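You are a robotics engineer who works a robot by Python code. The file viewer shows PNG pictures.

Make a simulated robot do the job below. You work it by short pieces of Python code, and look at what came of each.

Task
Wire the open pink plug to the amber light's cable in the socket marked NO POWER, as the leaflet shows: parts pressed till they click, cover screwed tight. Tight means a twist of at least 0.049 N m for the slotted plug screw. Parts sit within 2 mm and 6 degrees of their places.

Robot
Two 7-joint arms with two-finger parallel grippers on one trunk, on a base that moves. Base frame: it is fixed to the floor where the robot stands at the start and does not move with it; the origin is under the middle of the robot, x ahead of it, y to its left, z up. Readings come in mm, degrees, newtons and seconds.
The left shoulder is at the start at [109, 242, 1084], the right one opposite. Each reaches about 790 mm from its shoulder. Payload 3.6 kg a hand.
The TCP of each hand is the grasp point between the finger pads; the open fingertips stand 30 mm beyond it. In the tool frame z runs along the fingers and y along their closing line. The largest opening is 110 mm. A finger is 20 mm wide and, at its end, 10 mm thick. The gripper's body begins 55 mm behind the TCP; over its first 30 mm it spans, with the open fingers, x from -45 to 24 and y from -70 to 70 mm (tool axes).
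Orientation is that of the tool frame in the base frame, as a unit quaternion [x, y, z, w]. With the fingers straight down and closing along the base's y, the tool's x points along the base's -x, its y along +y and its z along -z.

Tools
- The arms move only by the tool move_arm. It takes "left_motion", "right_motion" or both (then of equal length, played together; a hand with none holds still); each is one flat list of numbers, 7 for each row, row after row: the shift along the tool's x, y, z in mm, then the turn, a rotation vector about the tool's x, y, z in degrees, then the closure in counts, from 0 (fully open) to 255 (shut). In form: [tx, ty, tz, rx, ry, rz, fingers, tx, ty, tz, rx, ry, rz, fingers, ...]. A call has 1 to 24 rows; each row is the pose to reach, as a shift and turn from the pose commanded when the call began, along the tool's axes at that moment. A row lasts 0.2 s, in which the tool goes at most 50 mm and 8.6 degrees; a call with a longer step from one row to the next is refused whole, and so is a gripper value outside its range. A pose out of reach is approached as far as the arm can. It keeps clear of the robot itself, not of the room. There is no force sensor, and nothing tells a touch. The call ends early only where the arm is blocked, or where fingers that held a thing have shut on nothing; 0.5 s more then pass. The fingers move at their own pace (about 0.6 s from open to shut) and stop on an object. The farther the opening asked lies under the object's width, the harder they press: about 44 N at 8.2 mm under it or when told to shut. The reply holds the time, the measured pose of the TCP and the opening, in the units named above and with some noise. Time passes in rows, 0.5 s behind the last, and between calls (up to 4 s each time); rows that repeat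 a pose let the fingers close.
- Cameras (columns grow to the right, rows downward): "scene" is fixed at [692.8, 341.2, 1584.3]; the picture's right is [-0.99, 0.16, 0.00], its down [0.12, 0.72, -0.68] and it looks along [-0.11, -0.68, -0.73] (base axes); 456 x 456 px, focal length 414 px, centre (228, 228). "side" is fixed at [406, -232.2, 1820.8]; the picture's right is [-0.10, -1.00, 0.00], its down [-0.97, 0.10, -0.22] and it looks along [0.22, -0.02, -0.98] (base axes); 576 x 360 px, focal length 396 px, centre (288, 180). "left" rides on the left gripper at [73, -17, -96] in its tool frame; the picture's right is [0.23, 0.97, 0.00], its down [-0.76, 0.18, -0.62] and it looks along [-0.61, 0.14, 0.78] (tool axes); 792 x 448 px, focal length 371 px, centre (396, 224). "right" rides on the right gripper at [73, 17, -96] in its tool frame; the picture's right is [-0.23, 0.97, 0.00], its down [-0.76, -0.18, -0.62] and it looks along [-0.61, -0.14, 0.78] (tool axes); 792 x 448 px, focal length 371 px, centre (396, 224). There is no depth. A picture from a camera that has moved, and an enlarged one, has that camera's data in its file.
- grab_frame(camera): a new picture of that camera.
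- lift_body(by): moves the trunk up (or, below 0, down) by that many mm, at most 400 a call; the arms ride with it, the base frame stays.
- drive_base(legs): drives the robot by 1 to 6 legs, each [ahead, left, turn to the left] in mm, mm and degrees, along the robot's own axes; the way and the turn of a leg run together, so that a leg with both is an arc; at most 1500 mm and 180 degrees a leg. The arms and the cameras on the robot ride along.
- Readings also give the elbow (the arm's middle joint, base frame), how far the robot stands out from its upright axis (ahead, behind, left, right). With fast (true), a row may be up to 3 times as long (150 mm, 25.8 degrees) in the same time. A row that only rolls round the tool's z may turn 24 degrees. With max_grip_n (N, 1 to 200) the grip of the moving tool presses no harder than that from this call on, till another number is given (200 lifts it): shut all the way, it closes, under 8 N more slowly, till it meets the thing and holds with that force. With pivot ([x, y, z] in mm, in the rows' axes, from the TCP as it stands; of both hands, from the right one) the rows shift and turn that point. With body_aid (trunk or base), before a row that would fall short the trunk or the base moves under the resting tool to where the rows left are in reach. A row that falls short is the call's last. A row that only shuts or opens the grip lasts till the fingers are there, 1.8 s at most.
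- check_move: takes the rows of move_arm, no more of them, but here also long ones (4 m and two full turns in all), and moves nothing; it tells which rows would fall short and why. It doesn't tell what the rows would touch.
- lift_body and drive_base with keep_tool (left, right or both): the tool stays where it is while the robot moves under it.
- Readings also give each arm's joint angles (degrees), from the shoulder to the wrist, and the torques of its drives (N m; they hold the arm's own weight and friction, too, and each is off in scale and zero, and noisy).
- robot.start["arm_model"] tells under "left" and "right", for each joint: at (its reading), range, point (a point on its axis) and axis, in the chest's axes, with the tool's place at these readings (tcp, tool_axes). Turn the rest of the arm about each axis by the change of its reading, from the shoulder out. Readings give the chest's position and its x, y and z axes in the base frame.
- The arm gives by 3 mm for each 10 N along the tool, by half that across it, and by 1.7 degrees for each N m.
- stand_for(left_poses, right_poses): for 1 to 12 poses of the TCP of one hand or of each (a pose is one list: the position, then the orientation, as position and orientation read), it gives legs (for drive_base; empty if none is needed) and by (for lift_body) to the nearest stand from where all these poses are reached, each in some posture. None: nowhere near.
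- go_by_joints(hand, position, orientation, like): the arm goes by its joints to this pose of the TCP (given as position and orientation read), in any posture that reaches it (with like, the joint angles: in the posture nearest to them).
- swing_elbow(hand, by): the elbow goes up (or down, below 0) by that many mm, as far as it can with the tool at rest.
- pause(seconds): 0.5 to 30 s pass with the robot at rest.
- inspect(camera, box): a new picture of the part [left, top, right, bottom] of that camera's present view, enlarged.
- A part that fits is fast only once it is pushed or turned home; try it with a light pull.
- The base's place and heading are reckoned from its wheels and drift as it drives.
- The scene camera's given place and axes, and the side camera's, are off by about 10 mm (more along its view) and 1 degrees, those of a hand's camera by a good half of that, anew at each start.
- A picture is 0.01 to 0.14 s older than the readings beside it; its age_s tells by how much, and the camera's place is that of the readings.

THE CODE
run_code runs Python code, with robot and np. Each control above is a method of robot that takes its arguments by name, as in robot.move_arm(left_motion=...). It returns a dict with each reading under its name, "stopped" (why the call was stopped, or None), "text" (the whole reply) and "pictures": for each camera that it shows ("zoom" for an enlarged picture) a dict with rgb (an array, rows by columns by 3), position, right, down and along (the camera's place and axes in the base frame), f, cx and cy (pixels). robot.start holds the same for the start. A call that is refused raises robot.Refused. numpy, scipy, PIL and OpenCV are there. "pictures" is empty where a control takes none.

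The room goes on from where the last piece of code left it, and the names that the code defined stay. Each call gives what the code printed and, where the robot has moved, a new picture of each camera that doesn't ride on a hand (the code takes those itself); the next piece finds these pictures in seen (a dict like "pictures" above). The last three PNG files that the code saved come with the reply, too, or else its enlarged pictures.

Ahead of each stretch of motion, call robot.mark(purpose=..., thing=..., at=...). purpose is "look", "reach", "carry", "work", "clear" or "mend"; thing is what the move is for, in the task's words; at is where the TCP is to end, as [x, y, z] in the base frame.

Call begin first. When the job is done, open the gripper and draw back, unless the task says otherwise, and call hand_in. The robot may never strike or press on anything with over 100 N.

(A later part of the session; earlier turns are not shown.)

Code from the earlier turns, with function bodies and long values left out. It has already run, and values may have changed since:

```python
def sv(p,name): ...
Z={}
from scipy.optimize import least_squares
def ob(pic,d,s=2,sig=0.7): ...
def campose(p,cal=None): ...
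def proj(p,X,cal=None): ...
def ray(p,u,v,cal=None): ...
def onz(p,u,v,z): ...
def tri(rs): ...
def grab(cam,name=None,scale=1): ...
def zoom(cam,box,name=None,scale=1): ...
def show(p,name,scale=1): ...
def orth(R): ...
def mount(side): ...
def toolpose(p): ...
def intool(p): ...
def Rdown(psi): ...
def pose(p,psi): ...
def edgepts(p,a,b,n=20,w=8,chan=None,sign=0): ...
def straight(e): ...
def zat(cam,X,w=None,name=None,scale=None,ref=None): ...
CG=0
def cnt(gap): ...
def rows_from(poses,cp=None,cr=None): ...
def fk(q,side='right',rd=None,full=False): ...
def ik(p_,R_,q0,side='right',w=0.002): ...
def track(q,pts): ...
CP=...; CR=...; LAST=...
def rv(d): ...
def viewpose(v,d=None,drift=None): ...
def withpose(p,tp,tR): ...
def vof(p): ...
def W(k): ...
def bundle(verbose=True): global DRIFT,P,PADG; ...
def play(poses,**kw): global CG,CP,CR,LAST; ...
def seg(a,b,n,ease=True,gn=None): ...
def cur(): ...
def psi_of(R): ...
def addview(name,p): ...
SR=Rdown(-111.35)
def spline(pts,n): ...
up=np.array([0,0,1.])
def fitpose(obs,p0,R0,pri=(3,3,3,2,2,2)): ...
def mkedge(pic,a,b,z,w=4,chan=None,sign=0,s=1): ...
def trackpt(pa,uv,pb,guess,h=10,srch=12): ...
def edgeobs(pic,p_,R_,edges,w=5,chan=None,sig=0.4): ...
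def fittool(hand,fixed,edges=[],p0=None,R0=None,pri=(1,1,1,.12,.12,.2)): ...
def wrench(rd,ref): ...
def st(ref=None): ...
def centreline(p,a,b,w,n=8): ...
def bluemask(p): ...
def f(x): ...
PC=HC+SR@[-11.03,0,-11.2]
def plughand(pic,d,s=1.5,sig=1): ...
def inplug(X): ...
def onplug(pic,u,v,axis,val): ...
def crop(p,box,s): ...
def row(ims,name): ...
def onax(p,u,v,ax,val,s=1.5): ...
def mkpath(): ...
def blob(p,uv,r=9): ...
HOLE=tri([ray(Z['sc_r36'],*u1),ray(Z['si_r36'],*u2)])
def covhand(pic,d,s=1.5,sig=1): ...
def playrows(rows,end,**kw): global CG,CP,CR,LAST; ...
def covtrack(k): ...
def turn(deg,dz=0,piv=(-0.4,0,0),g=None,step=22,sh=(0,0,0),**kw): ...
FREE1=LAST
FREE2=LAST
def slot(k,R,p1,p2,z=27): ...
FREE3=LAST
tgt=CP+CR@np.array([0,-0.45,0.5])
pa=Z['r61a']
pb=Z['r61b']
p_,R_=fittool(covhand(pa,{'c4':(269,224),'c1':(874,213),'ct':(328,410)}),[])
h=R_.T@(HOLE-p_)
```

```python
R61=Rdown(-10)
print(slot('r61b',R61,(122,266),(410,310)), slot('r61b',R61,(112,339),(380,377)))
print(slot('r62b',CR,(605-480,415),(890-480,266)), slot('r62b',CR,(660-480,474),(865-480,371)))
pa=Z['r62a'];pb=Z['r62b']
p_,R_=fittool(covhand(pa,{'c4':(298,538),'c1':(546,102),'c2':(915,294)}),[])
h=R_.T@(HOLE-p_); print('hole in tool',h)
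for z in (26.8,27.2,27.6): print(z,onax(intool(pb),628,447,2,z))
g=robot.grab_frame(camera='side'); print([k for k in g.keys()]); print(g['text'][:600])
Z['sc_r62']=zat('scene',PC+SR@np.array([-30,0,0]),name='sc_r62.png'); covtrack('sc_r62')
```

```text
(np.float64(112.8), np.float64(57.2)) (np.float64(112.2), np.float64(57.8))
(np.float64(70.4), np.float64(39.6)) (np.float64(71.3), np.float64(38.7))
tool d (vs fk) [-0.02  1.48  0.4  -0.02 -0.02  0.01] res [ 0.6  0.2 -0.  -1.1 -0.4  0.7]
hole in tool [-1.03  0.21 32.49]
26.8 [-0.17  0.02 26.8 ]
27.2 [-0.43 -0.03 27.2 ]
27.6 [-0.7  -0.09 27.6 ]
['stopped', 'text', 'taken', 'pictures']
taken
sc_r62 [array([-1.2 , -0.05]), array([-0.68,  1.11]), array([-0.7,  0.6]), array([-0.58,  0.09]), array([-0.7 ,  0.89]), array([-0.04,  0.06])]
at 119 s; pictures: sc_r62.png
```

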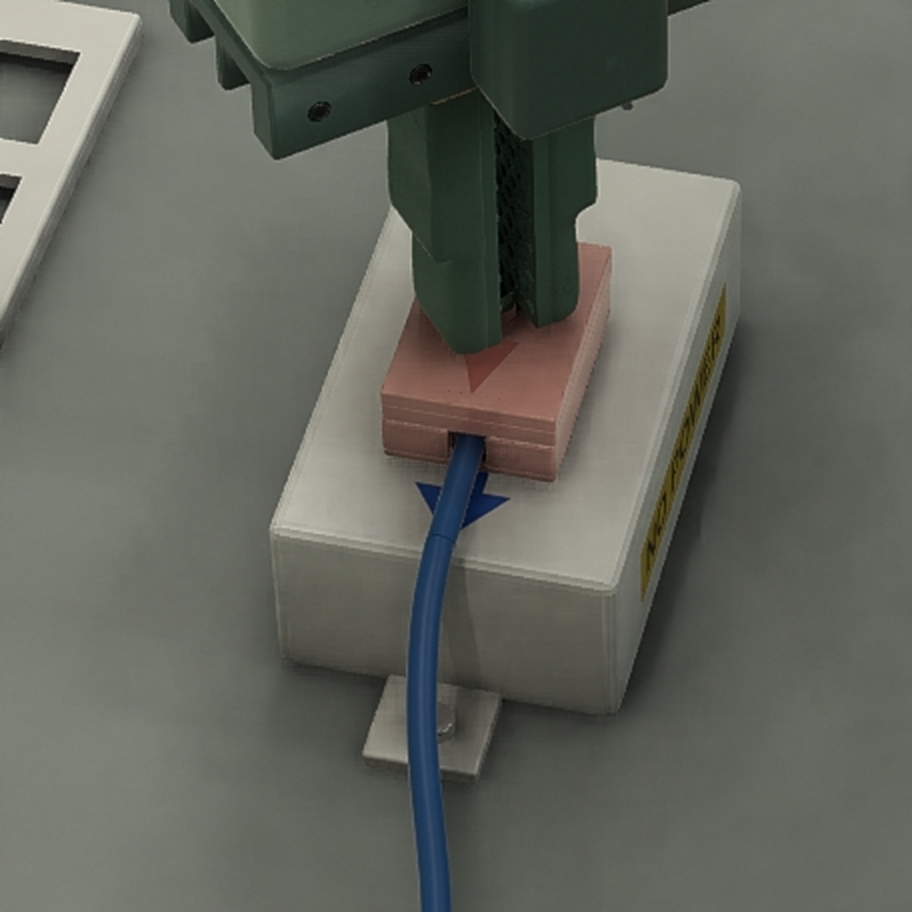

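```python
REF62=LAST; CP62=CP.copy()
robot.mark(purpose='work',thing='slotted plug screw',at=[float(v) for v in CP-up*2.5])
r=play([(CP-up*1.3,CR,255.),(CP-up*2.5,CR,255.)])
st(REF62)
Z['r63a']=zoom('right',[265,100,525,247],'r63a.png',1.5)
Z['r63b']=zoom('right',[326,145,458,220])
row([crop(Z[k],(345,205,465,365),4) for k in ('r62b','r63b')],'cmp.png')
def hd(k0,k1,uvs=((415,262),(395,308),(415,222))):
    print(k0,k1,[(trackpt(Z[k0],uv,Z[k1],uv,10,20)[0]-uv).round(2) for uv in uvs])
hd('r62b','r63b')
```

```text
t 119.9 stopped None cmd [ 621.88 -359.72  888.14] err [ 0.02 -0.38  3.26] rot [0.23 0.12 0.05] gap 6.4 
   q [73.7, 82.1, -56.7, 112.9, -130.8, 115.0, 61.5] tau [4.62, 4.35, 4.45, -0.5, 0.43, 0.22, -0.09]
   fk [ 621.44 -358.18  893.4 ] fk-cmd (tool) [-1.6  -0.12 -5.26] F [-1.7   1.73  6.44]
r62b r63b [array([0.16, 0.14]), array([0.15, 0.04]), array([0.61, 0.15])]
at 120 s; pictures: scene, side, r63a.png, cmp.png
```

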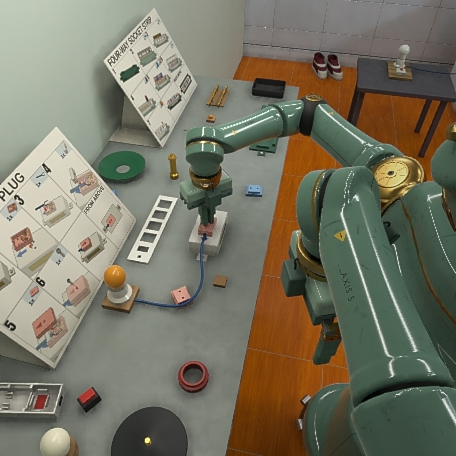

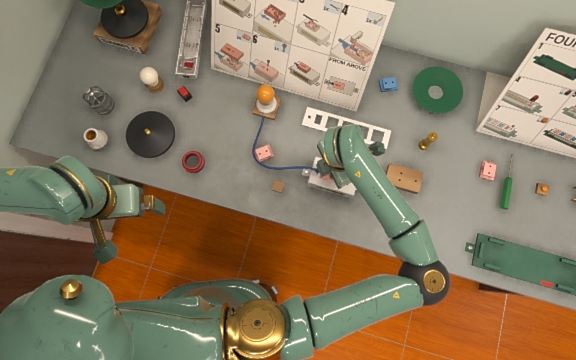

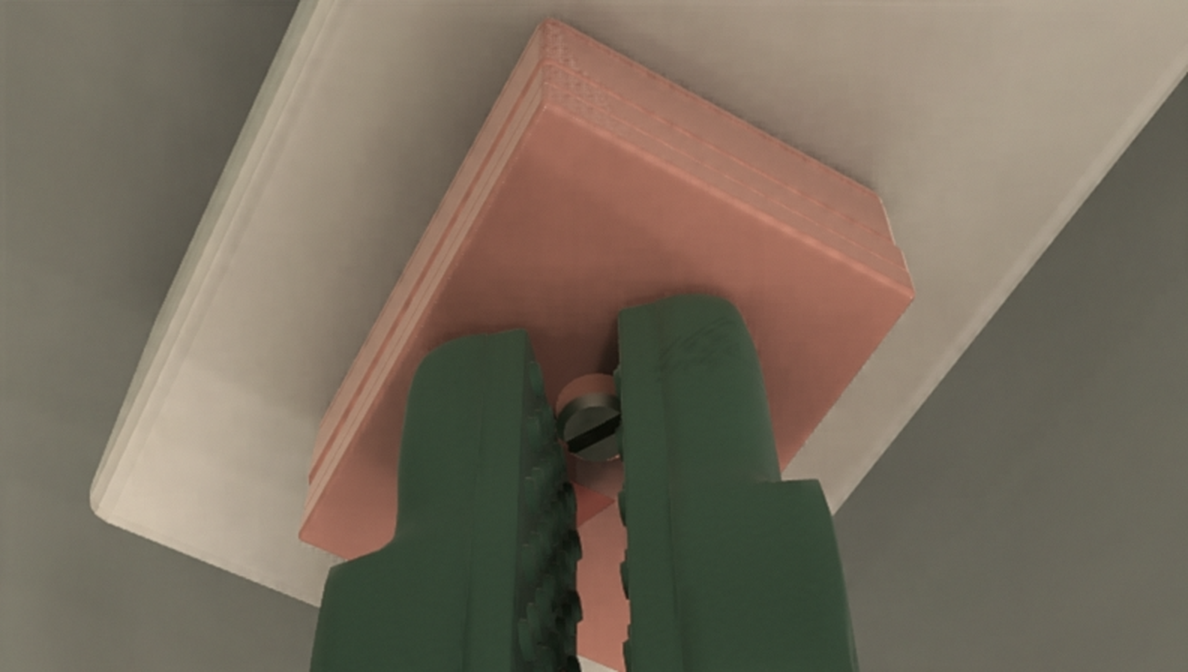

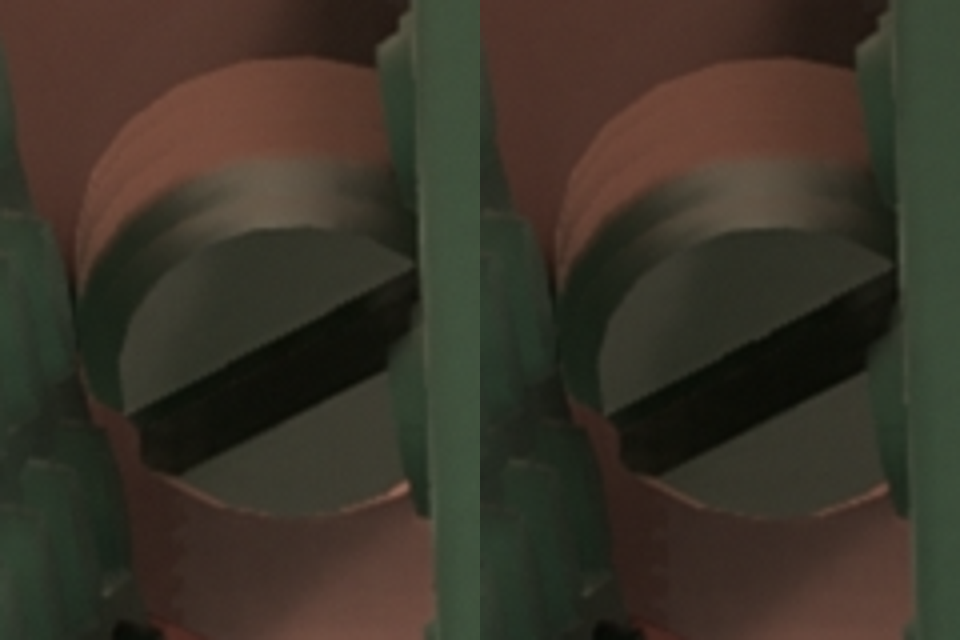

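```python
robot.mark(purpose='work',thing='slotted plug screw',at=[float(v) for v in CP62-up*6.2])
r=play([(CP62-up*4.4,CR,255.),(CP62-up*6.2,CR,255.)])
st(REF62)
Z['r64a']=zoom('right',[265,100,525,247],'r64a.png',1.5)
Z['r64b']=zoom('right',[326,145,458,220])
row([crop(Z[k],(345,205,465,365),4) for k in ('r62b','r64b')],'cmp.png')
hd('r62b','r64b')
Z['sc_r64']=zat('scene',PC+SR@np.array([-30,0,0]),name='sc_r64.png'); covtrack('sc_r64')
```

```text
t 120.5 stopped None cmd [ 621.88 -359.72  884.44] err [ 0.22 -0.18  6.36] rot [0.13 0.19 0.05] gap 6.5 
   q [73.6, 81.9, -56.8, 112.7, -131.0, 115.1, 61.5] tau [3.86, 3.05, 2.29, -1.31, 0.07, -0.12, -0.15]
   fk [ 621.37 -361.07  893.27] fk-cmd (tool) [ 1.09  0.94 -8.83] F [-0.34  0.27 13.33]
r62b r64b [array([-0.1 ,  6.09]), array([6.14, 3.05]), array([-0.76,  5.88])]
sc_r64 [array([-0.95,  0.14]), array([-0.37,  1.28]), array([-0.35,  0.89]), array([-0.03,  0.21]), array([-0.09,  0.13]), array([-0.03,  0.06])]
at 120 s; pictures: scene, side, r64a.png, cmp.png, sc_r64.png
```

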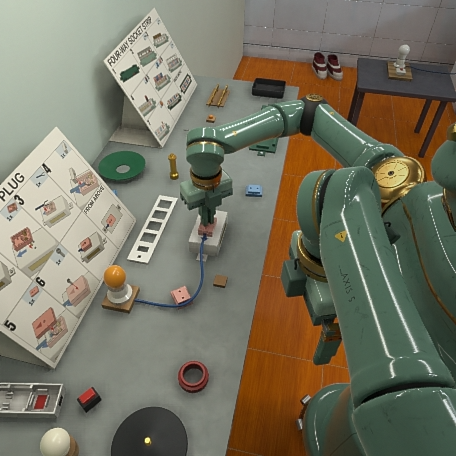

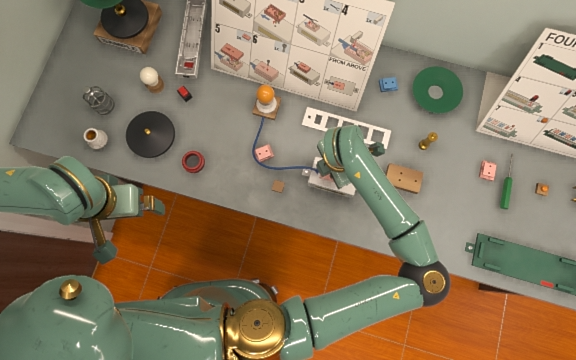

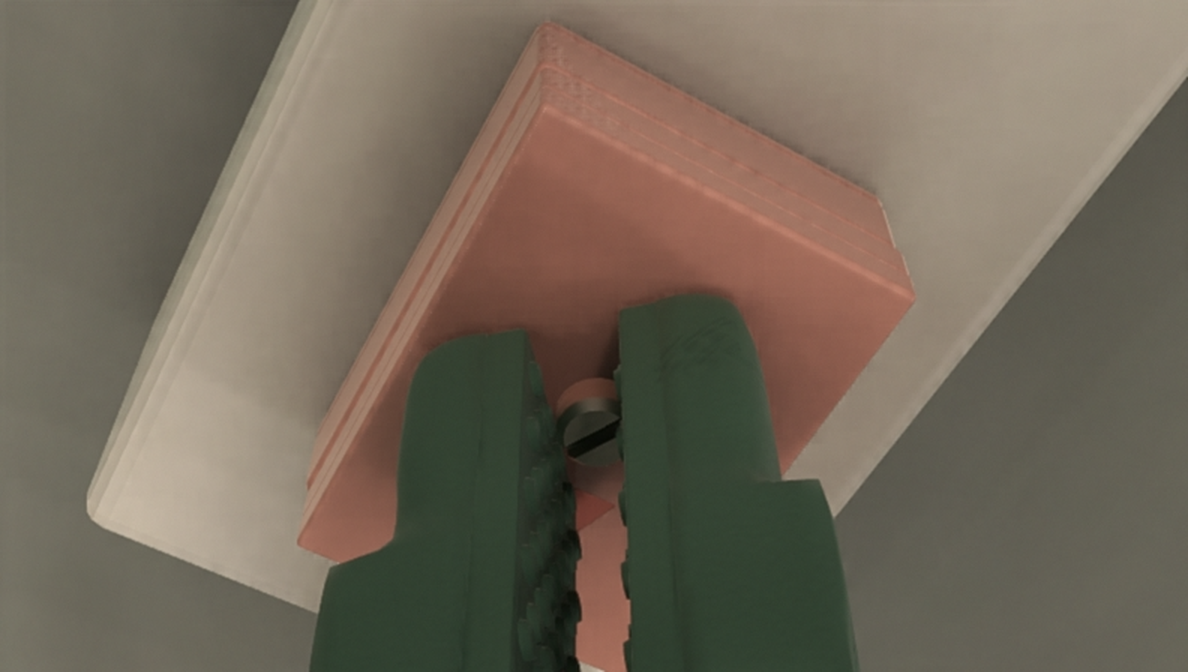

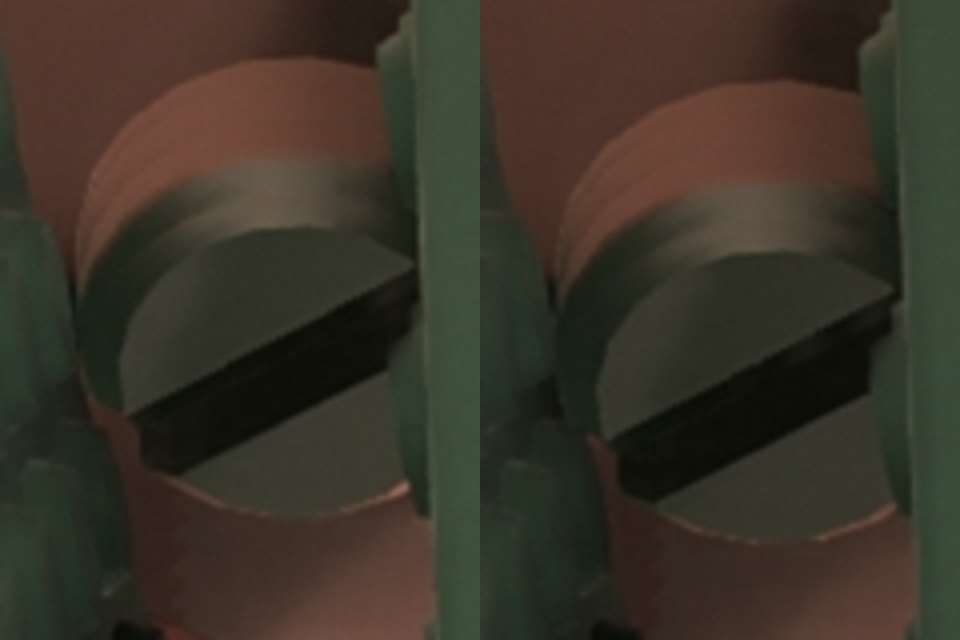

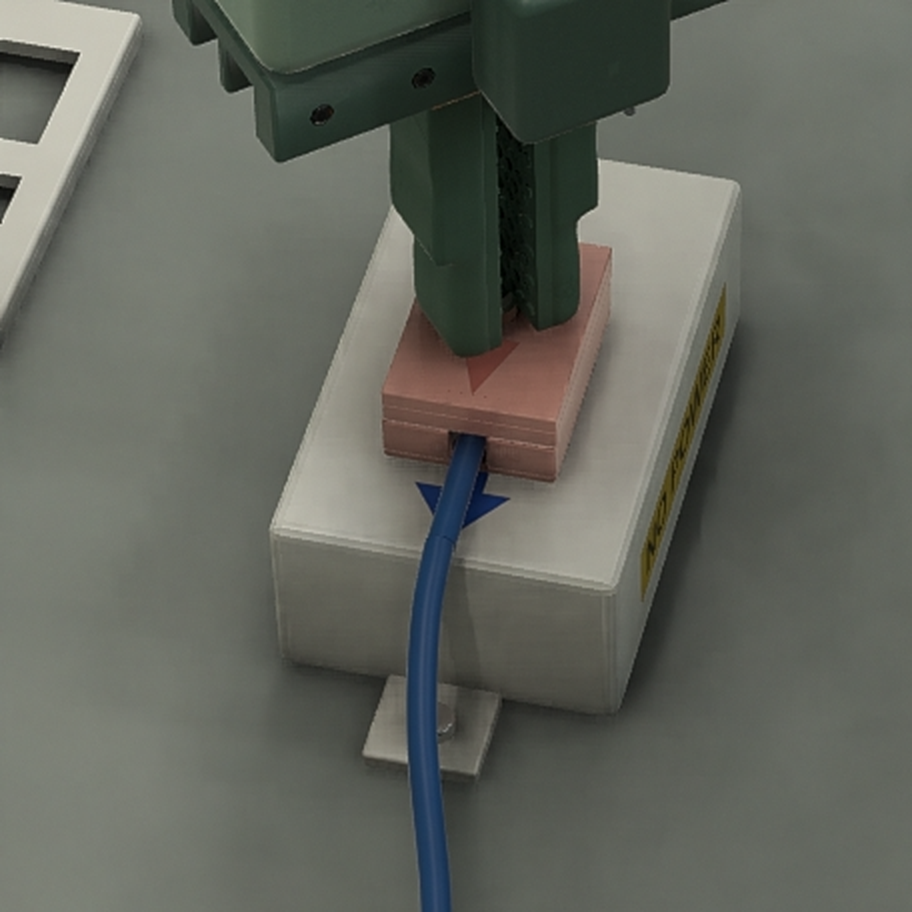

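```python
tgt=CP62+up*0.4
robot.mark(purpose='work',thing='slotted plug screw',at=[float(v) for v in tgt])
piv=np.array([-0.4,0,0]); c=tgt+CR@piv
out=[(CP62-up*2.5,CR,255.),(tgt,CR,255.)]; angs=[0,0]
for a in (10,24,38,52,66,80,92):
    R=CR@rv([0,0,a]); out.append((c-R@piv,R,255.)); angs.append(a)
rows=rows_from(out)
for i,a in enumerate(angs): rows[7*i+3:7*i+6]=[0.,0.,float(a)]
r=playrows(rows,out[-1],max_grip_n=30)
st(REF62)
Z['r65a']=zoom('right',[265,100,525,247],'r65a.png',1.5)
Z['r65b']=zoom('right',[326,145,458,220])
row([crop(Z[k],(345,205,465,365),4) for k in ('r64b','r65b')],'cmp.png')
Z['sc_r65']=zat('scene',PC+SR@np.array([-30,0,0]),name='sc_r65.png'); covtrack('sc_r65')
```

```text
t 122.8 stopped None cmd [ 621.36 -359.47  891.04] -162.0 err [ 0.94 -0.23 -0.04] rot [-0.02  0.11 -0.06] gap 6.6 
   q [65.5, 81.1, -47.5, 113.0, -133.4, 117.8, 152.1] tau [7.7, 6.99, 6.14, -0.26, 0.3, 0.28, -0.12]
   fk [ 621.45 -360.4   892.01] fk-cmd (tool) [ 0.2  -0.91 -0.98] F [ 2.99  0.62 -1.49]
sc_r65 [array([-1.2 ,  0.04]), array([-0.55,  0.79]), array([-0.77,  0.02]), array([-0.23, -0.11]), array([-0.48, -0.31]), array([ 0.07, -0.04])]
at 123 s; pictures: scene, side, r65a.png, cmp.png, sc_r65.png
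```

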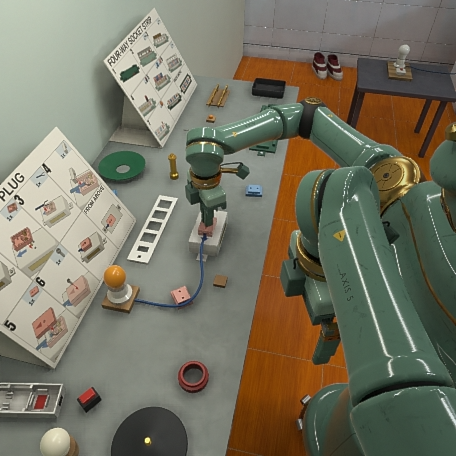

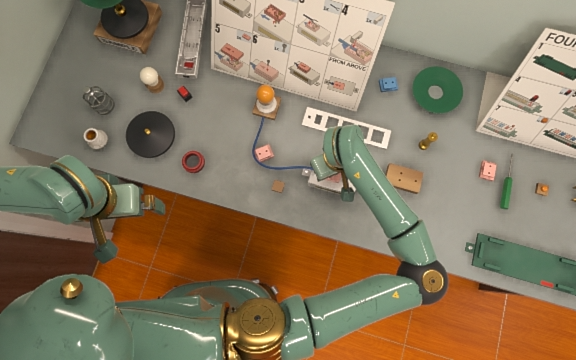

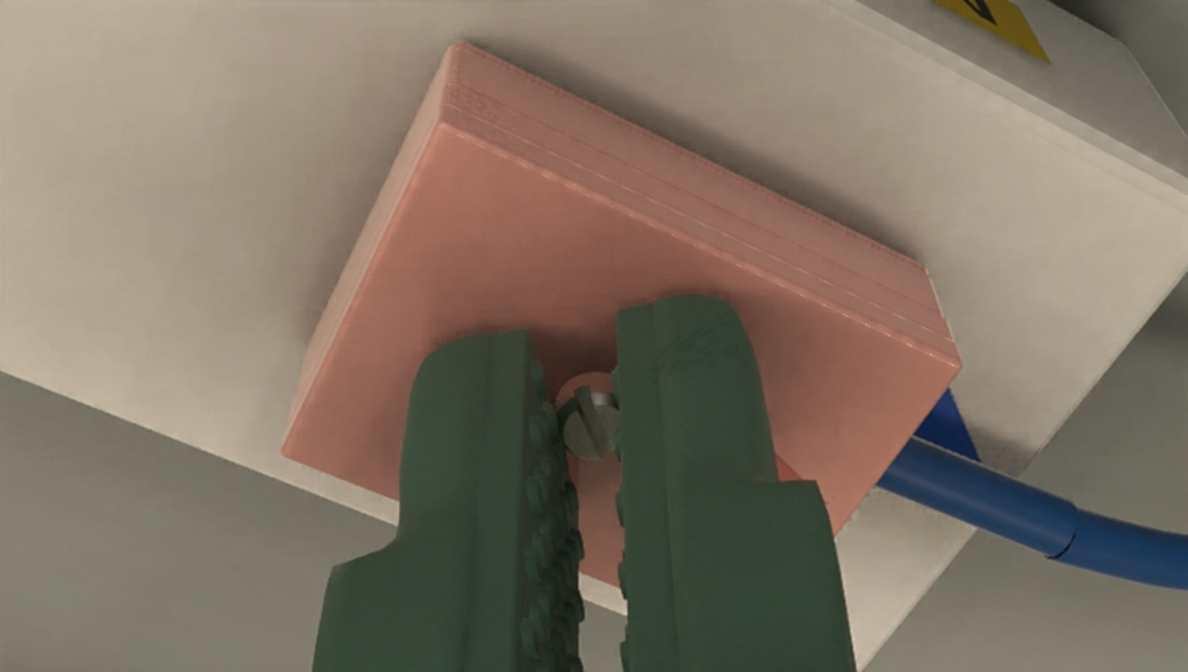

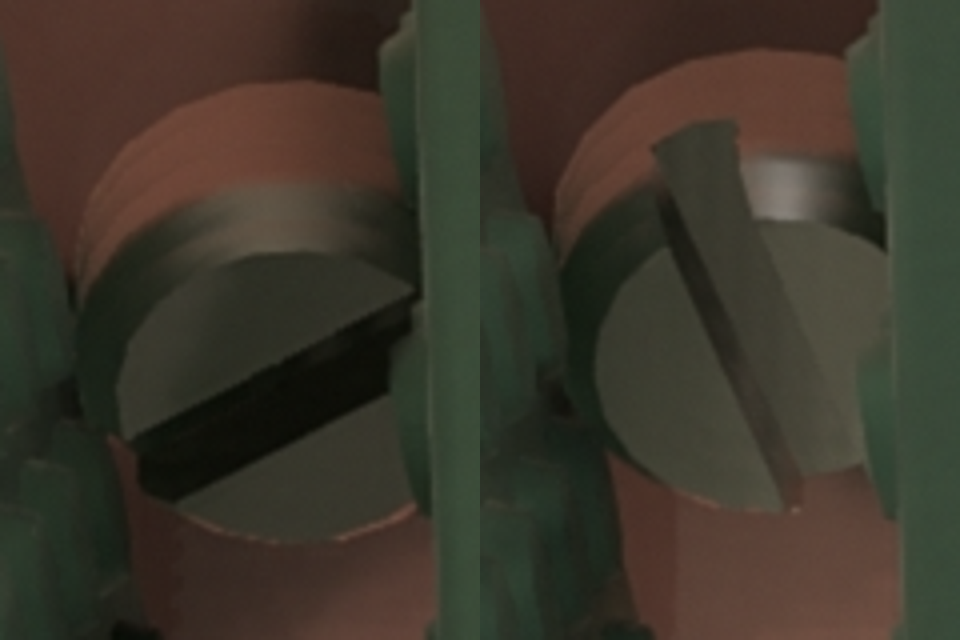

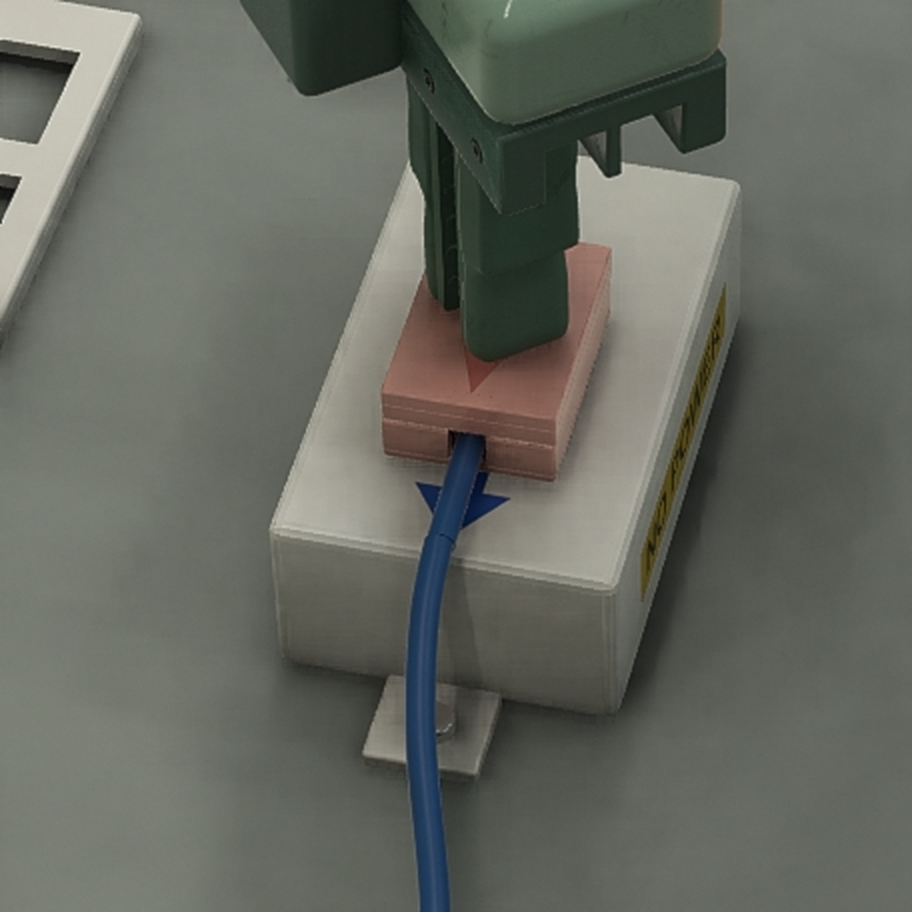

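```python
print(slot('r64b',Rdown(-70),(128,440),(412,290)), slot('r64b',Rdown(-70),(178,500),(386,393)))
print(slot('r65b',CR,(672-480,248),(782-480,506)), slot('r65b',CR,(753-480,222),(838-480,400)))
pa=Z['r65a'];pb=Z['r65b']
p_,R_=fittool(covhand(pa,{'c1':(281,453),'c2':(442,122),'c3':(963,366)}),[])
h=R_.T@(HOLE-p_); print('hole in tool',h)
print(LAST['text'])
hd('r62b','r65b',((449,137),(325,160),(495,128),(272,168)))
hd('r62b','r64b',((449,137),(325,160),(495,128),(272,168)))
hd('r62b','r61b',((449,137),(325,160),(495,128),(272,168)))
show(pb,'r65b.png',1.5)
```

```text
(np.float64(70.1), np.float64(39.9)) (np.float64(70.6), np.float64(39.4))
(np.float64(172.8), np.float64(25.2)) (np.float64(170.3), np.float64(27.7))
tool d (vs fk) [ 0.92  1.11 -0.05  0.03 -0.01  0.01] res [-0.3  1.9  0.8 -0.8 -0.4 -0.2]
hole in tool [ 0.2  -0.02 31.04]
clock: 122.8
left_position: [528.7, 57.3, 1104.7]
left_orientation: [-0.001, 1.0, 0.0, 0.0]
left_finger_gap: 109.9
left_joint angles: [141.3, 11.5, -85.3, 106.0, 163.9, -110.7, 132.2]
left_joint torques: [9.88, 3.24, 6.93, -6.36, 0.07, 0.02, -0.07]
left_elbow: [535.3, 346.8, 1271.4]
right_position: [622.3, -359.7, 891.0]
right_orientation: [-0.157, 0.988, 0.0, -0.001]
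right_finger_gap: 6.6
right_joint angles: [65.5, 81.1, -47.5, 113.0, -133.4, 117.8, 152.1]
right_joint torques: [7.7, 6.99, 6.14, -0.26, 0.3, 0.28, -0.12]
right_elbow: [357.2, -475.4, 1054.2]
right joints allow a turn about the tool's z of: [20.0, -320.0]
trunk travel left (down, up): [-202.0, 562.0]
robot x, y, heading: [182.4, 69.8, 0.3]
stands out: [488.0, 327.0, 329.0, 615.0]
chest position: [271.0, 69.0, 1088.0]
chest axes: [[0.9683, 0.0029, -0.2499], [-0.0029, 1.0, 0.0001], [0.2499, 0.0006, 0.9683]]
r62b r65b [array([-1.24, -0.08]), array([2.8 , 0.02]), array([-3.22,  0.59]), array([2.69, 0.14])]
r62b r64b [array([0.92, 0.1 ]), array([-0.78,  0.22]), array([1.33, 0.05]), array([-0.38,  0.43])]
r62b r61b [array([-2.87,  0.85]), array([ 4.15, -3.82]), array([19.62,  3.46]), array([-16.75,  12.28])]
at 123 s; pictures: r65b.png
```

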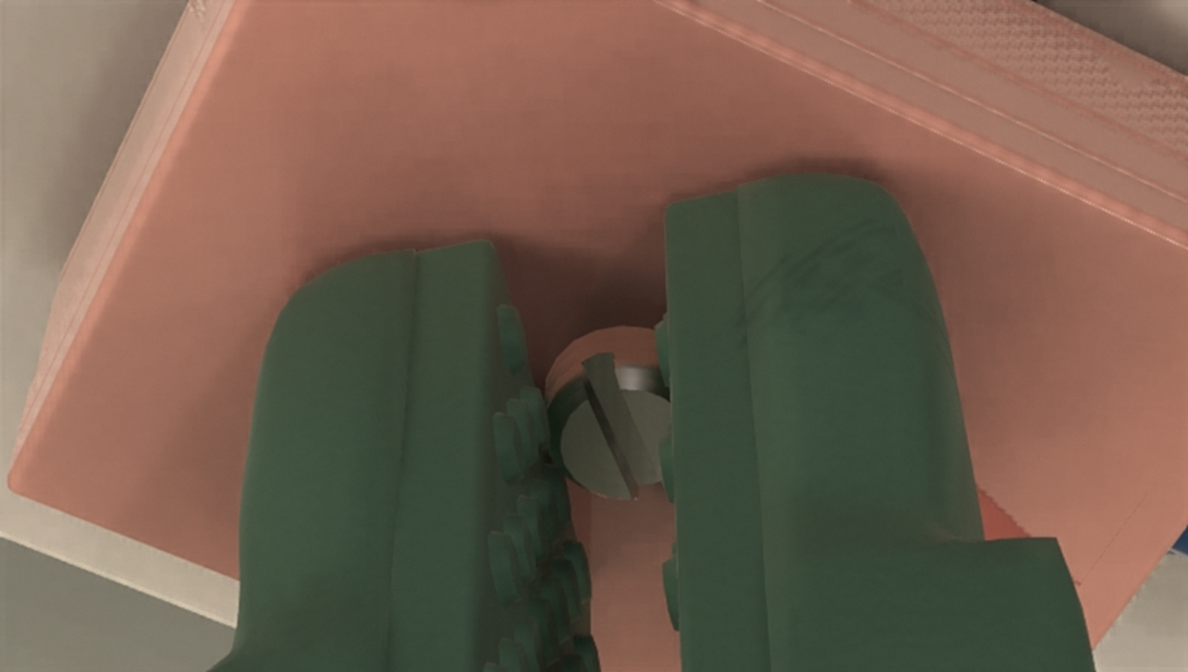

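```python
robot.mark(purpose='work',thing='slotted plug screw',at=[float(v) for v in CP+up*0.4])
piv=np.array([-0.1,0,0]); c=CP+up*0.4+CR@piv
out=[]; angs=[2,7,13,18]
for a in angs:
    R=CR@rv([0,0,a]); out.append((c-R@piv,R,255.))
print(robot.check_move(right_motion=rows_from(out))['text'][:300])
r=play(out,max_grip_n=200)
st(FREE1)
Z['r66a']=zoom('right',[265,100,525,247],'r66a.png',1.5)
Z['r66b']=zoom('right',[326,145,458,220])
row([crop(Z[k],(345,205,465,365),4) for k in ('r65b','r66b')],'cmp.png')
Z['sc_r66']=zat('scene',PC+SR@np.array([-30,0,0]),name='sc_r66.png'); covtrack('sc_r66')
hd('r65b','r66b',((449,137),(325,160),(495,128),(272,168)))
```

```text
every row is in reach
t 124.0 stopped None cmd [ 621.35 -359.44  891.44] err [ 0.45 -0.06 -0.44] rot [ 0.23 -0.11  0.  ] gap 5.8 
   q [63.9, 80.7, -45.6, 113.4, -134.4, 118.7, 169.9] tau [7.51, 5.61, 7.09, 0.2, 0.65, 0.47, -0.03]
   fk [ 621.1  -359.17  891.83] fk-cmd (tool) [ 0.26  0.27 -0.4 ] F [ 1.49  1.47 -0.88]
sc_r66 [array([-0.95,  0.18]), array([-0.74,  1.  ]), array([-0.91,  0.53]), array([-0.85,  0.12]), array([-0.95,  0.71]), array([ 0.03, -0.03])]
r65b r66b [array([-0.98, -0.07]), array([ 2.17, -0.31]), array([-2.  ,  0.32]), array([-11.56,   0.4 ])]
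at 124 s; pictures: scene, side, r66a.png, cmp.png, sc_r66.png
```

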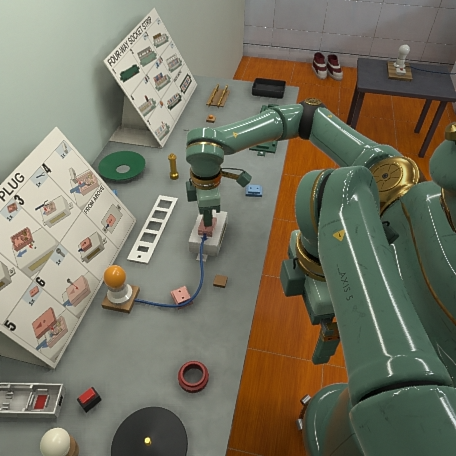

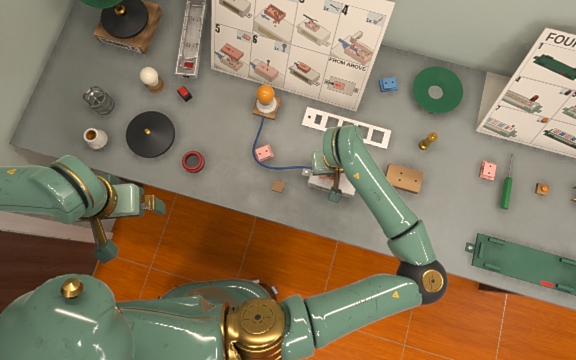

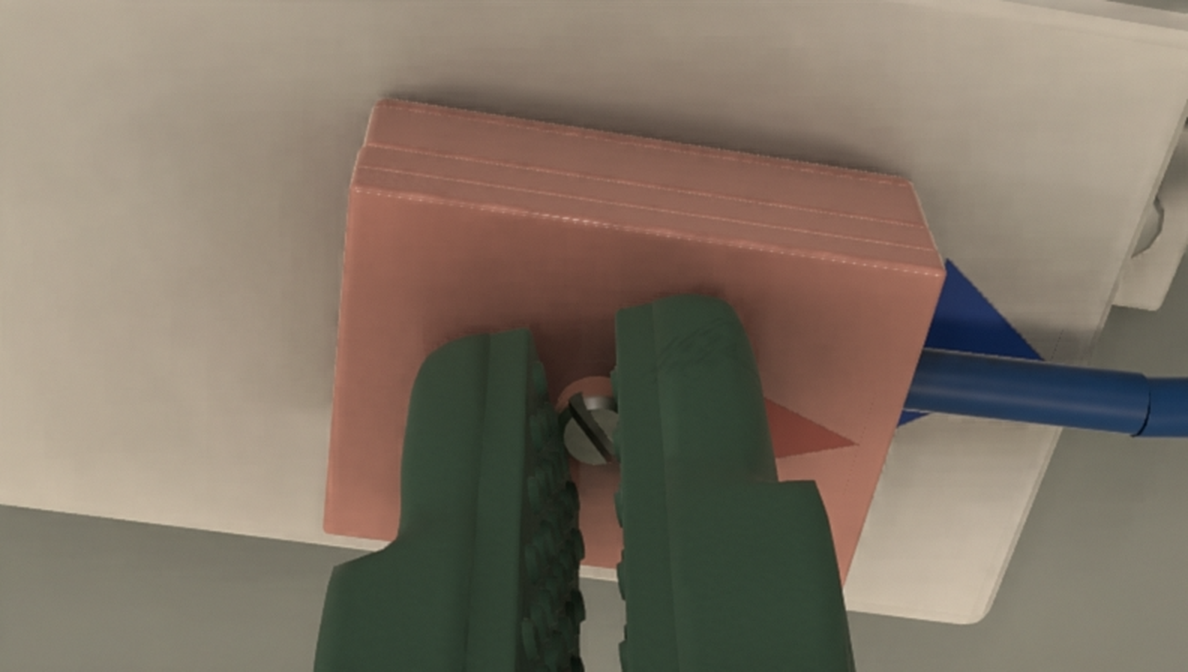

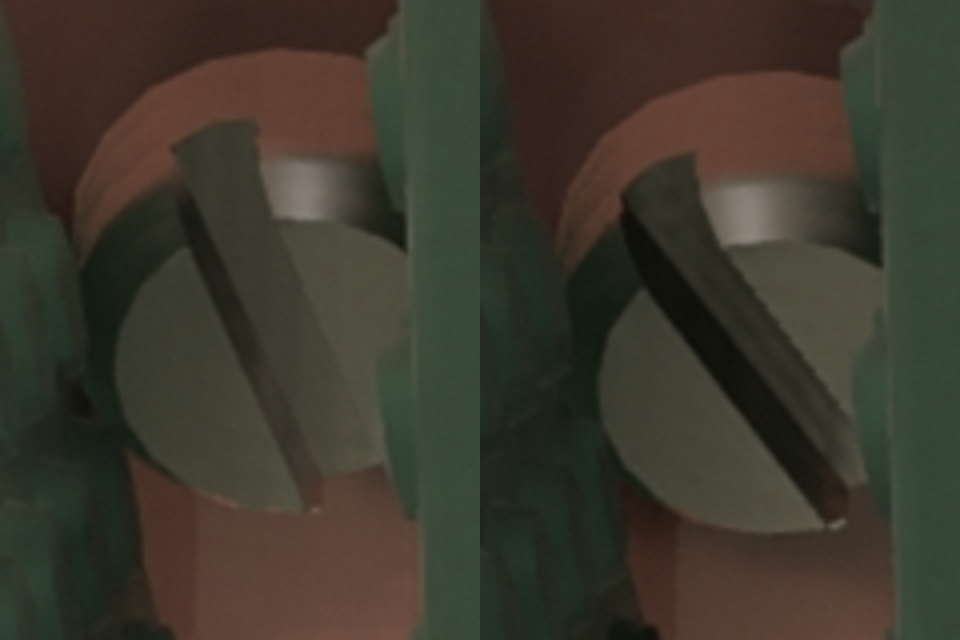

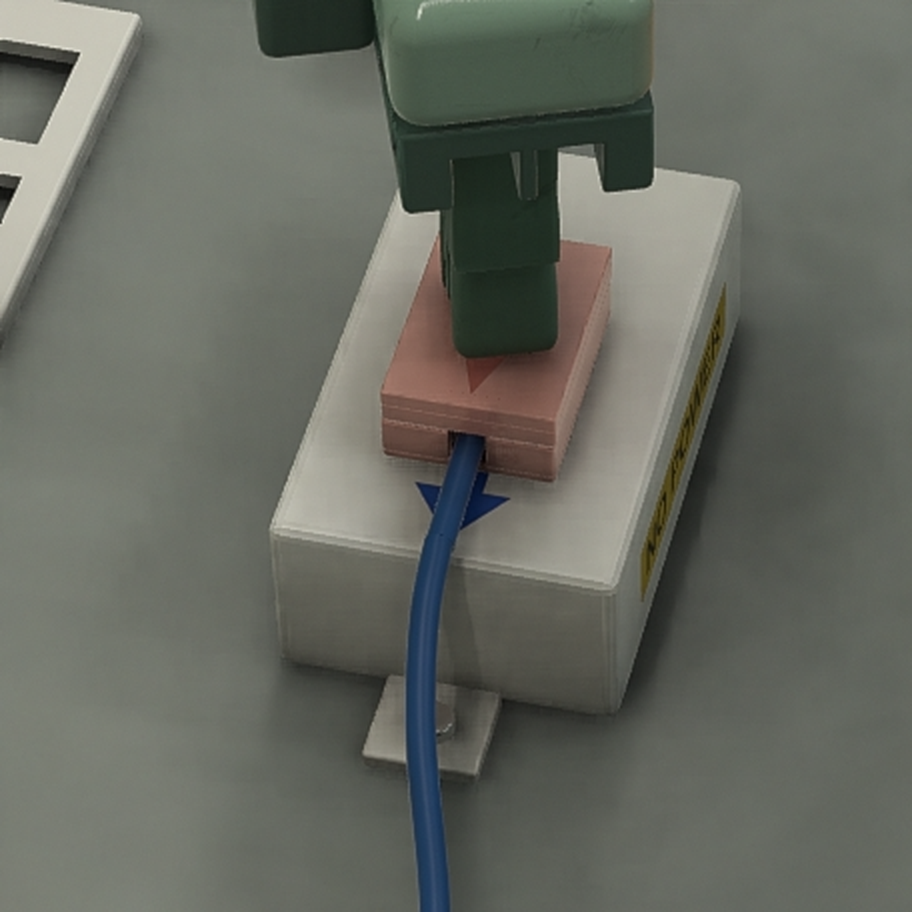

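```python
print(slot('r66b',CR,(643-480,287),(828-480,527)), slot('r66b',CR,(725-480,248),(853-480,420)))
pa=Z['r66a']
p_,R_=fittool(covhand(pa,{'c1':(322,533),'c2':(351,184),'c3':(946,275),'ct':(861,445)}),[])
h=R_.T@(HOLE-p_); print('hole in tool',h)
print(FREE1['right_joint torques'],FREE1['right_joint angles'])
print([round(x,2) for x in (FREE2['right_joint torques'][6],FREE3['right_joint torques'][6])])
```

```text
(np.float64(159.7), np.float64(20.3)) (np.float64(160.3), np.float64(19.7))
tool d (vs fk) [ 0.89 -0.38  0.53  0.05 -0.01 -0.09] res [ 0.   1.4  0.5 -0.1  0.3 -1.6 -2.3  0.2]
hole in tool [ 0.17 -0.09 30.29]
[8.14, 6.64, 6.77, -1.01, 0.28, 0.1, -0.18] [64.2, 80.7, -45.8, 113.4, -134.3, 119.0, 165.1]
[-0.14, -0.1]
at 124 s; pictures: none, as the robot has not moved
```

```python
tgt=np.array([621.85,-359.6,891.0])
robot.mark(purpose='work',thing='slotted plug screw',at=[float(v) for v in tgt])
go=cnt(14)
r=play([(CP,CR,go)])
if r['right_finger_gap']>10:
    p0=CP.copy(); out=[]; angs=[-16,-39,-62,-85,-106,-122]
    for i,a in enumerate(angs):
        f=a/angs[-1]; out.append((p0+(tgt-p0)*f+up*0.7*np.sin(np.pi*min(1,f))**0.5*(f<1),CR@rv([0,0,a]),go))
    rows=rows_from(out)
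    for i,a in enumerate(angs): rows[7*i+3:7*i+6]=[0.,0.,float(a)]
    r=playrows(rows,out[-1]); FREE4=LAST
    st()
    Z['r67a']=zoom('right',[265,100,525,247],'r67a.png',1.5)
    Z['r67b']=zoom('right',[326,145,458,220],'r67b.png',1.5)
    Z['sc_r67']=zat('scene',PC+SR@np.array([-30,0,0]),name='sc_r67.png'); covtrack('sc_r67')
```

```text
t 124.5 stopped None cmd [ 621.35 -359.44  891.44] err [-0.75  1.54  1.76] rot [-0.11 -0.11  0.  ] gap 14.1 
   q [63.6, 80.9, -45.3, 113.4, -133.7, 118.2, 170.2] tau [7.36, 7.2, 6.65, -1.02, 0.28, 0.09, -0.2]
t 126.3 stopped None cmd [ 621.85 -359.6   891.  ] -58.0 err [ 1.05 -0.6   1.7 ] rot [ 0.2  -0.11 -0.  ] gap 14.1 
   q [71.0, 81.7, -53.7, 112.8, -131.6, 116.0, 48.9] tau [7.4, 5.77, 6.93, -0.6, 0.24, 0.08, -0.1]
   fk [ 622.1  -360.52  891.73] fk-cmd (tool) [ 0.91  0.28 -0.73] F 
sc_r67 [array([-1.59, -0.28]), array([-0.13,  1.53]), array([-0.53,  0.09]), array([-0.01, -0.06]), array([-0.21, -0.09]), array([0.  , 0.05])]
at 126 s; pictures: scene, side, r67a.png, r67b.png, sc_r67.png
```

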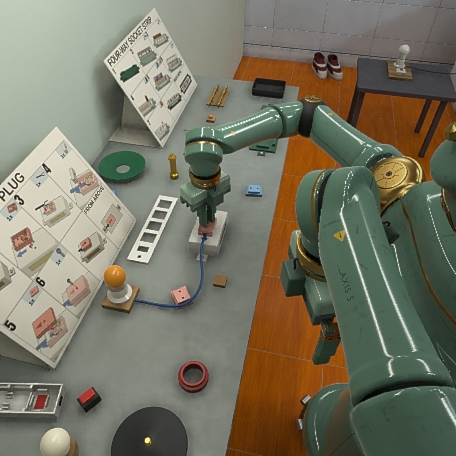

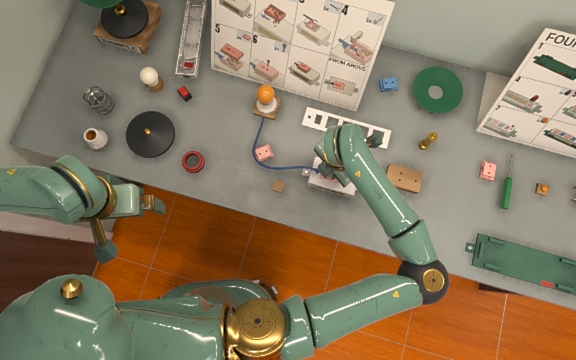

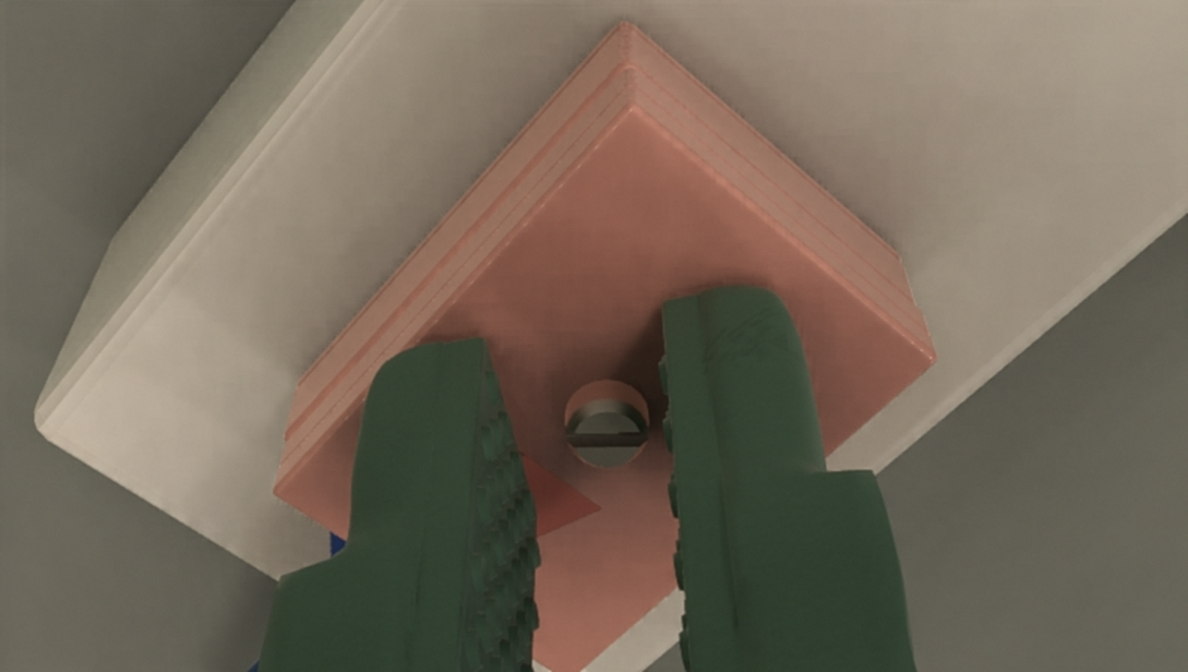

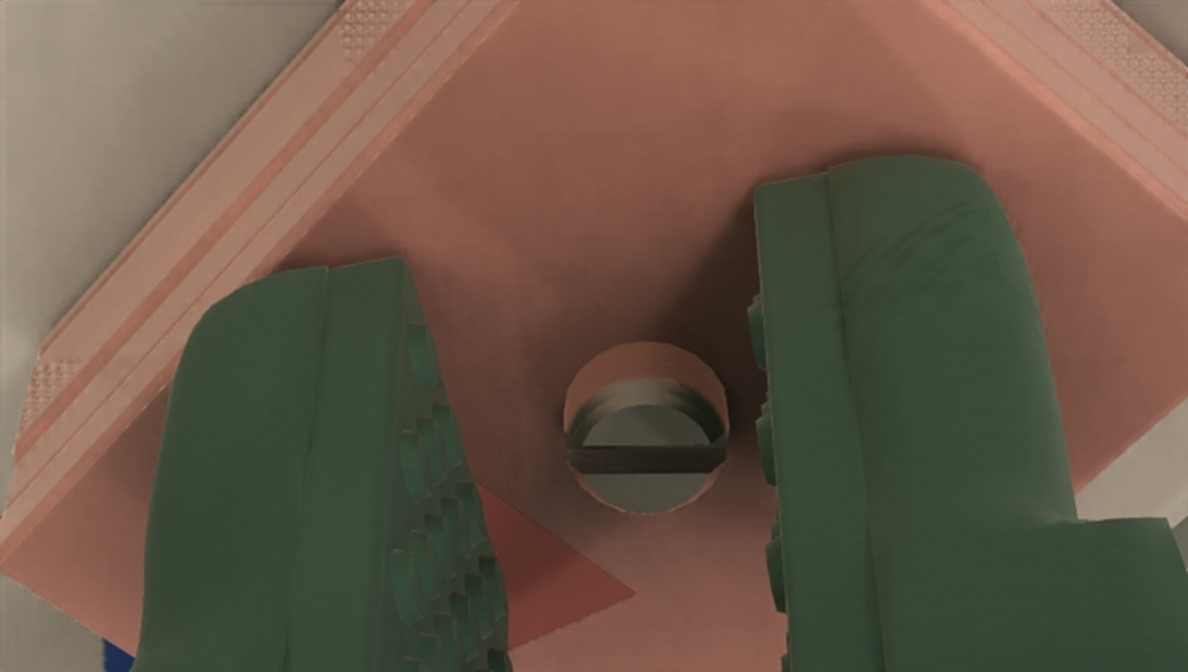

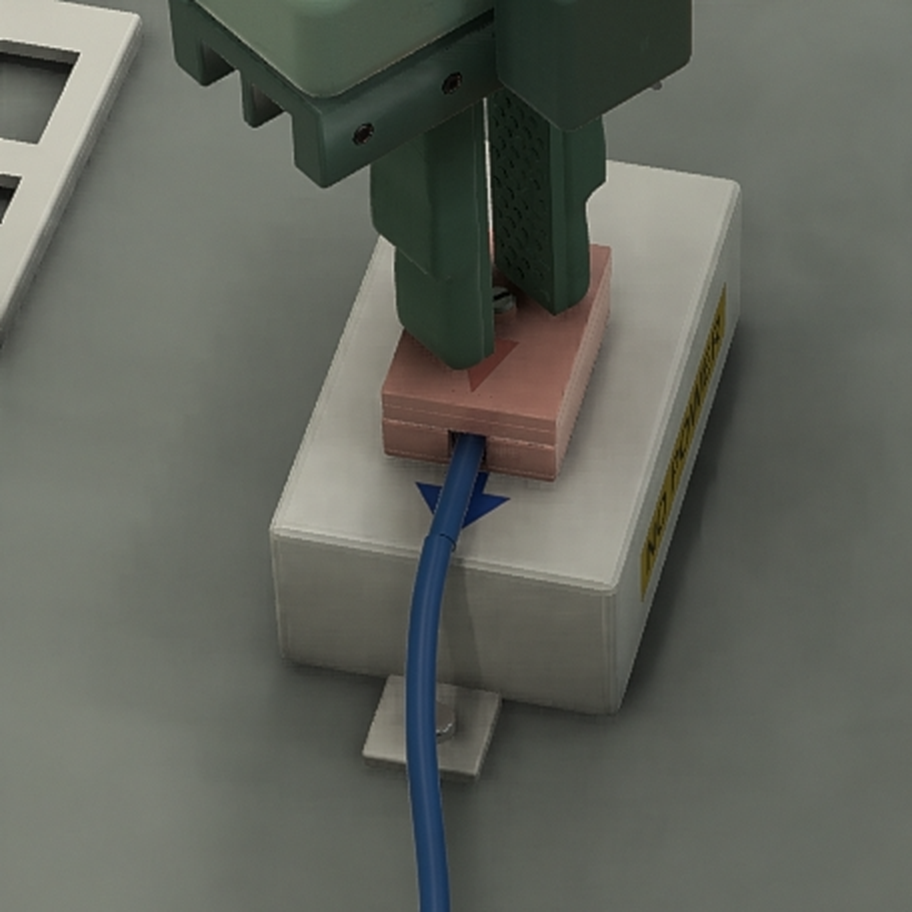

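```python
pa=Z['r67a'];pb=Z['r67b']
p_,R_=fittool(covhand(pa,{'c4':(272,491),'c1':(633,104),'c2':(938,360)}),[])
h=R_.T@(HOLE-p_); print('hole in tool',h)
for z in (26.8,27.4,28): print(z,onax(intool(pb),647,459,2,z))
f=lambda u,v:((u/1.5-345)*4,(v/1.5-205)*4)
print(slot('r67b',CR,f(583,446),f(710,444)),slot('r67b',CR,f(583,473),f(710,471)))
row([crop(pa,(int(u/1.5)-20,int(v/1.5)-20,int(u/1.5)+20,int(v/1.5)+20),9) for u,v in ((272,491),(633,104),(938,360),(601,508))],'cmp.png')
print([(int(u/1.5)-20,int(v/1.5)-20) for u,v in ((272,491),(633,104),(938,360),(601,508))])
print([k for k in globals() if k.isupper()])
```

```text
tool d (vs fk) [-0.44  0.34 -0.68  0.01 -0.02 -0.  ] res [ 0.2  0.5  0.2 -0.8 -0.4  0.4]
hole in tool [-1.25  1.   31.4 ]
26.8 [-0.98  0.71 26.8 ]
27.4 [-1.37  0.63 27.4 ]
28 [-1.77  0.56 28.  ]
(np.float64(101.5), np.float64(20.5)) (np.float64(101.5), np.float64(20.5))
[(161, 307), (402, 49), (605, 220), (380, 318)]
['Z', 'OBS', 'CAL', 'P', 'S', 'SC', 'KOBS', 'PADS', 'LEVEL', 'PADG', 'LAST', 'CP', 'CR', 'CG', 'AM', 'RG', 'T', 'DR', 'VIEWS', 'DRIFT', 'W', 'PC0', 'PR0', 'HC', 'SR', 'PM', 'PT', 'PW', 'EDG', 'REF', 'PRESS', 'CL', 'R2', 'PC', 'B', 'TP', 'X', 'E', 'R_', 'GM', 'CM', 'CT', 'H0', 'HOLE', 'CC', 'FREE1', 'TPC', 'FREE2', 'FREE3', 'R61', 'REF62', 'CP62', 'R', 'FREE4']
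at 126 s; pictures: cmp.png
```

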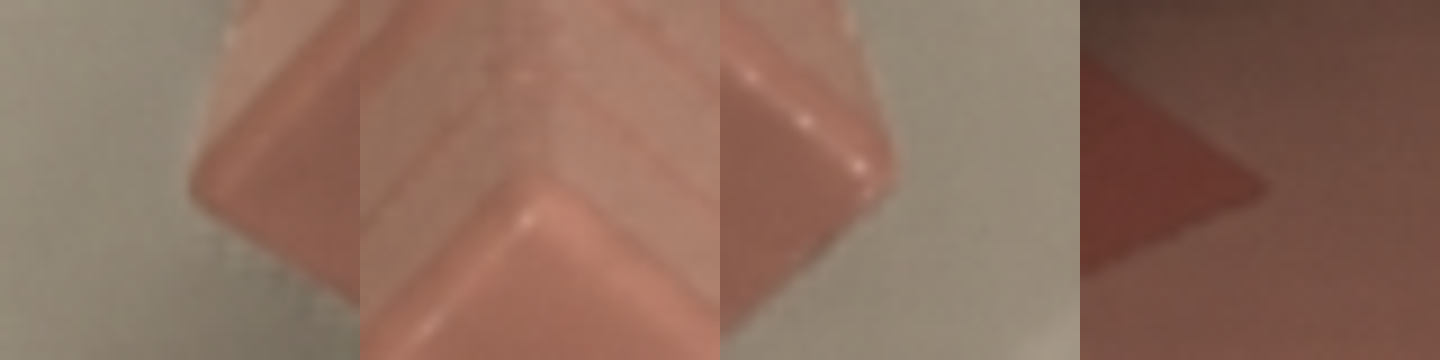

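```python
HT=HOLE+up*4.0
def toolfrom(kb,uv,psi,z):
    h=onax(intool(Z[kb]),uv[0],uv[1],2,z); R=Rdown(psi); return HT-R@h,R
def bolt(k,uv):
    im=np.asarray(Z[k]['rgb']).astype(float); u,v=int(uv[0]/2),int(uv[1]/2)
    w=im[v-9:v+10,u-9:u+10]; g=w[...,1]-w[...,0]; m=np.clip(np.percentile(g,80)-g-3,0,8)
    yy,xx=np.mgrid[-9:10,-9:10]; return np.array([u+.5+(m*xx).sum()/m.sum(),v+.5+(m*yy).sum()/m.sum()])
bl={'r62':[(319,111),(420,73)],'r64':[(322,115),(423,77)],'r67':[(363,133),(452,83)]}
hv={'r62':((628,447),-70),'r64':((628,456.1),-70),'r67':((647,459),-58)}
bp={k:[bolt('sc_'+k,uv) for uv in v] for k,v in bl.items()}; print(bp)
p0,R0=toolfrom('r64b',*hv['r64'],26.3); BT=[]
for uv in bp['r64']:
    o,d=ray(Z['sc_r64'],*uv); o=R0.T@(o-p0); d=R0.T@d; BT.append(o+d*(24-o[0])/d[0])
print(BT)
for k in ('r62','r67'):
    def f(x):
        p1,R1=toolfrom(k+'b',*hv[k],x[0]); return np.concatenate([proj(Z['sc_'+k],p1+R1@b)-uv for b,uv in zip(BT,bp[k])])
    s=least_squares(f,[27.]); print(k,s.x-26.3,s.fun)
```

```text
{'r62': [array([159.73,  55.87]), array([210.28,  37.33])], 'r64': [array([161.26,  57.49]), array([211.45,  39.44])], 'r67': [array([181.84,  67.21]), array([227.7 ,  42.41])]}
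[array([ 24.  , -25.82, -15.75]), array([ 24.  ,  -3.75, -15.61])]
r62 [0.97] [ 1.28 -0.45  0.94  0.04]
r67 [-1.59] [-25.01   8.21 -26.68   8.12]
at 126 s; pictures: none, as the robot has not moved
```

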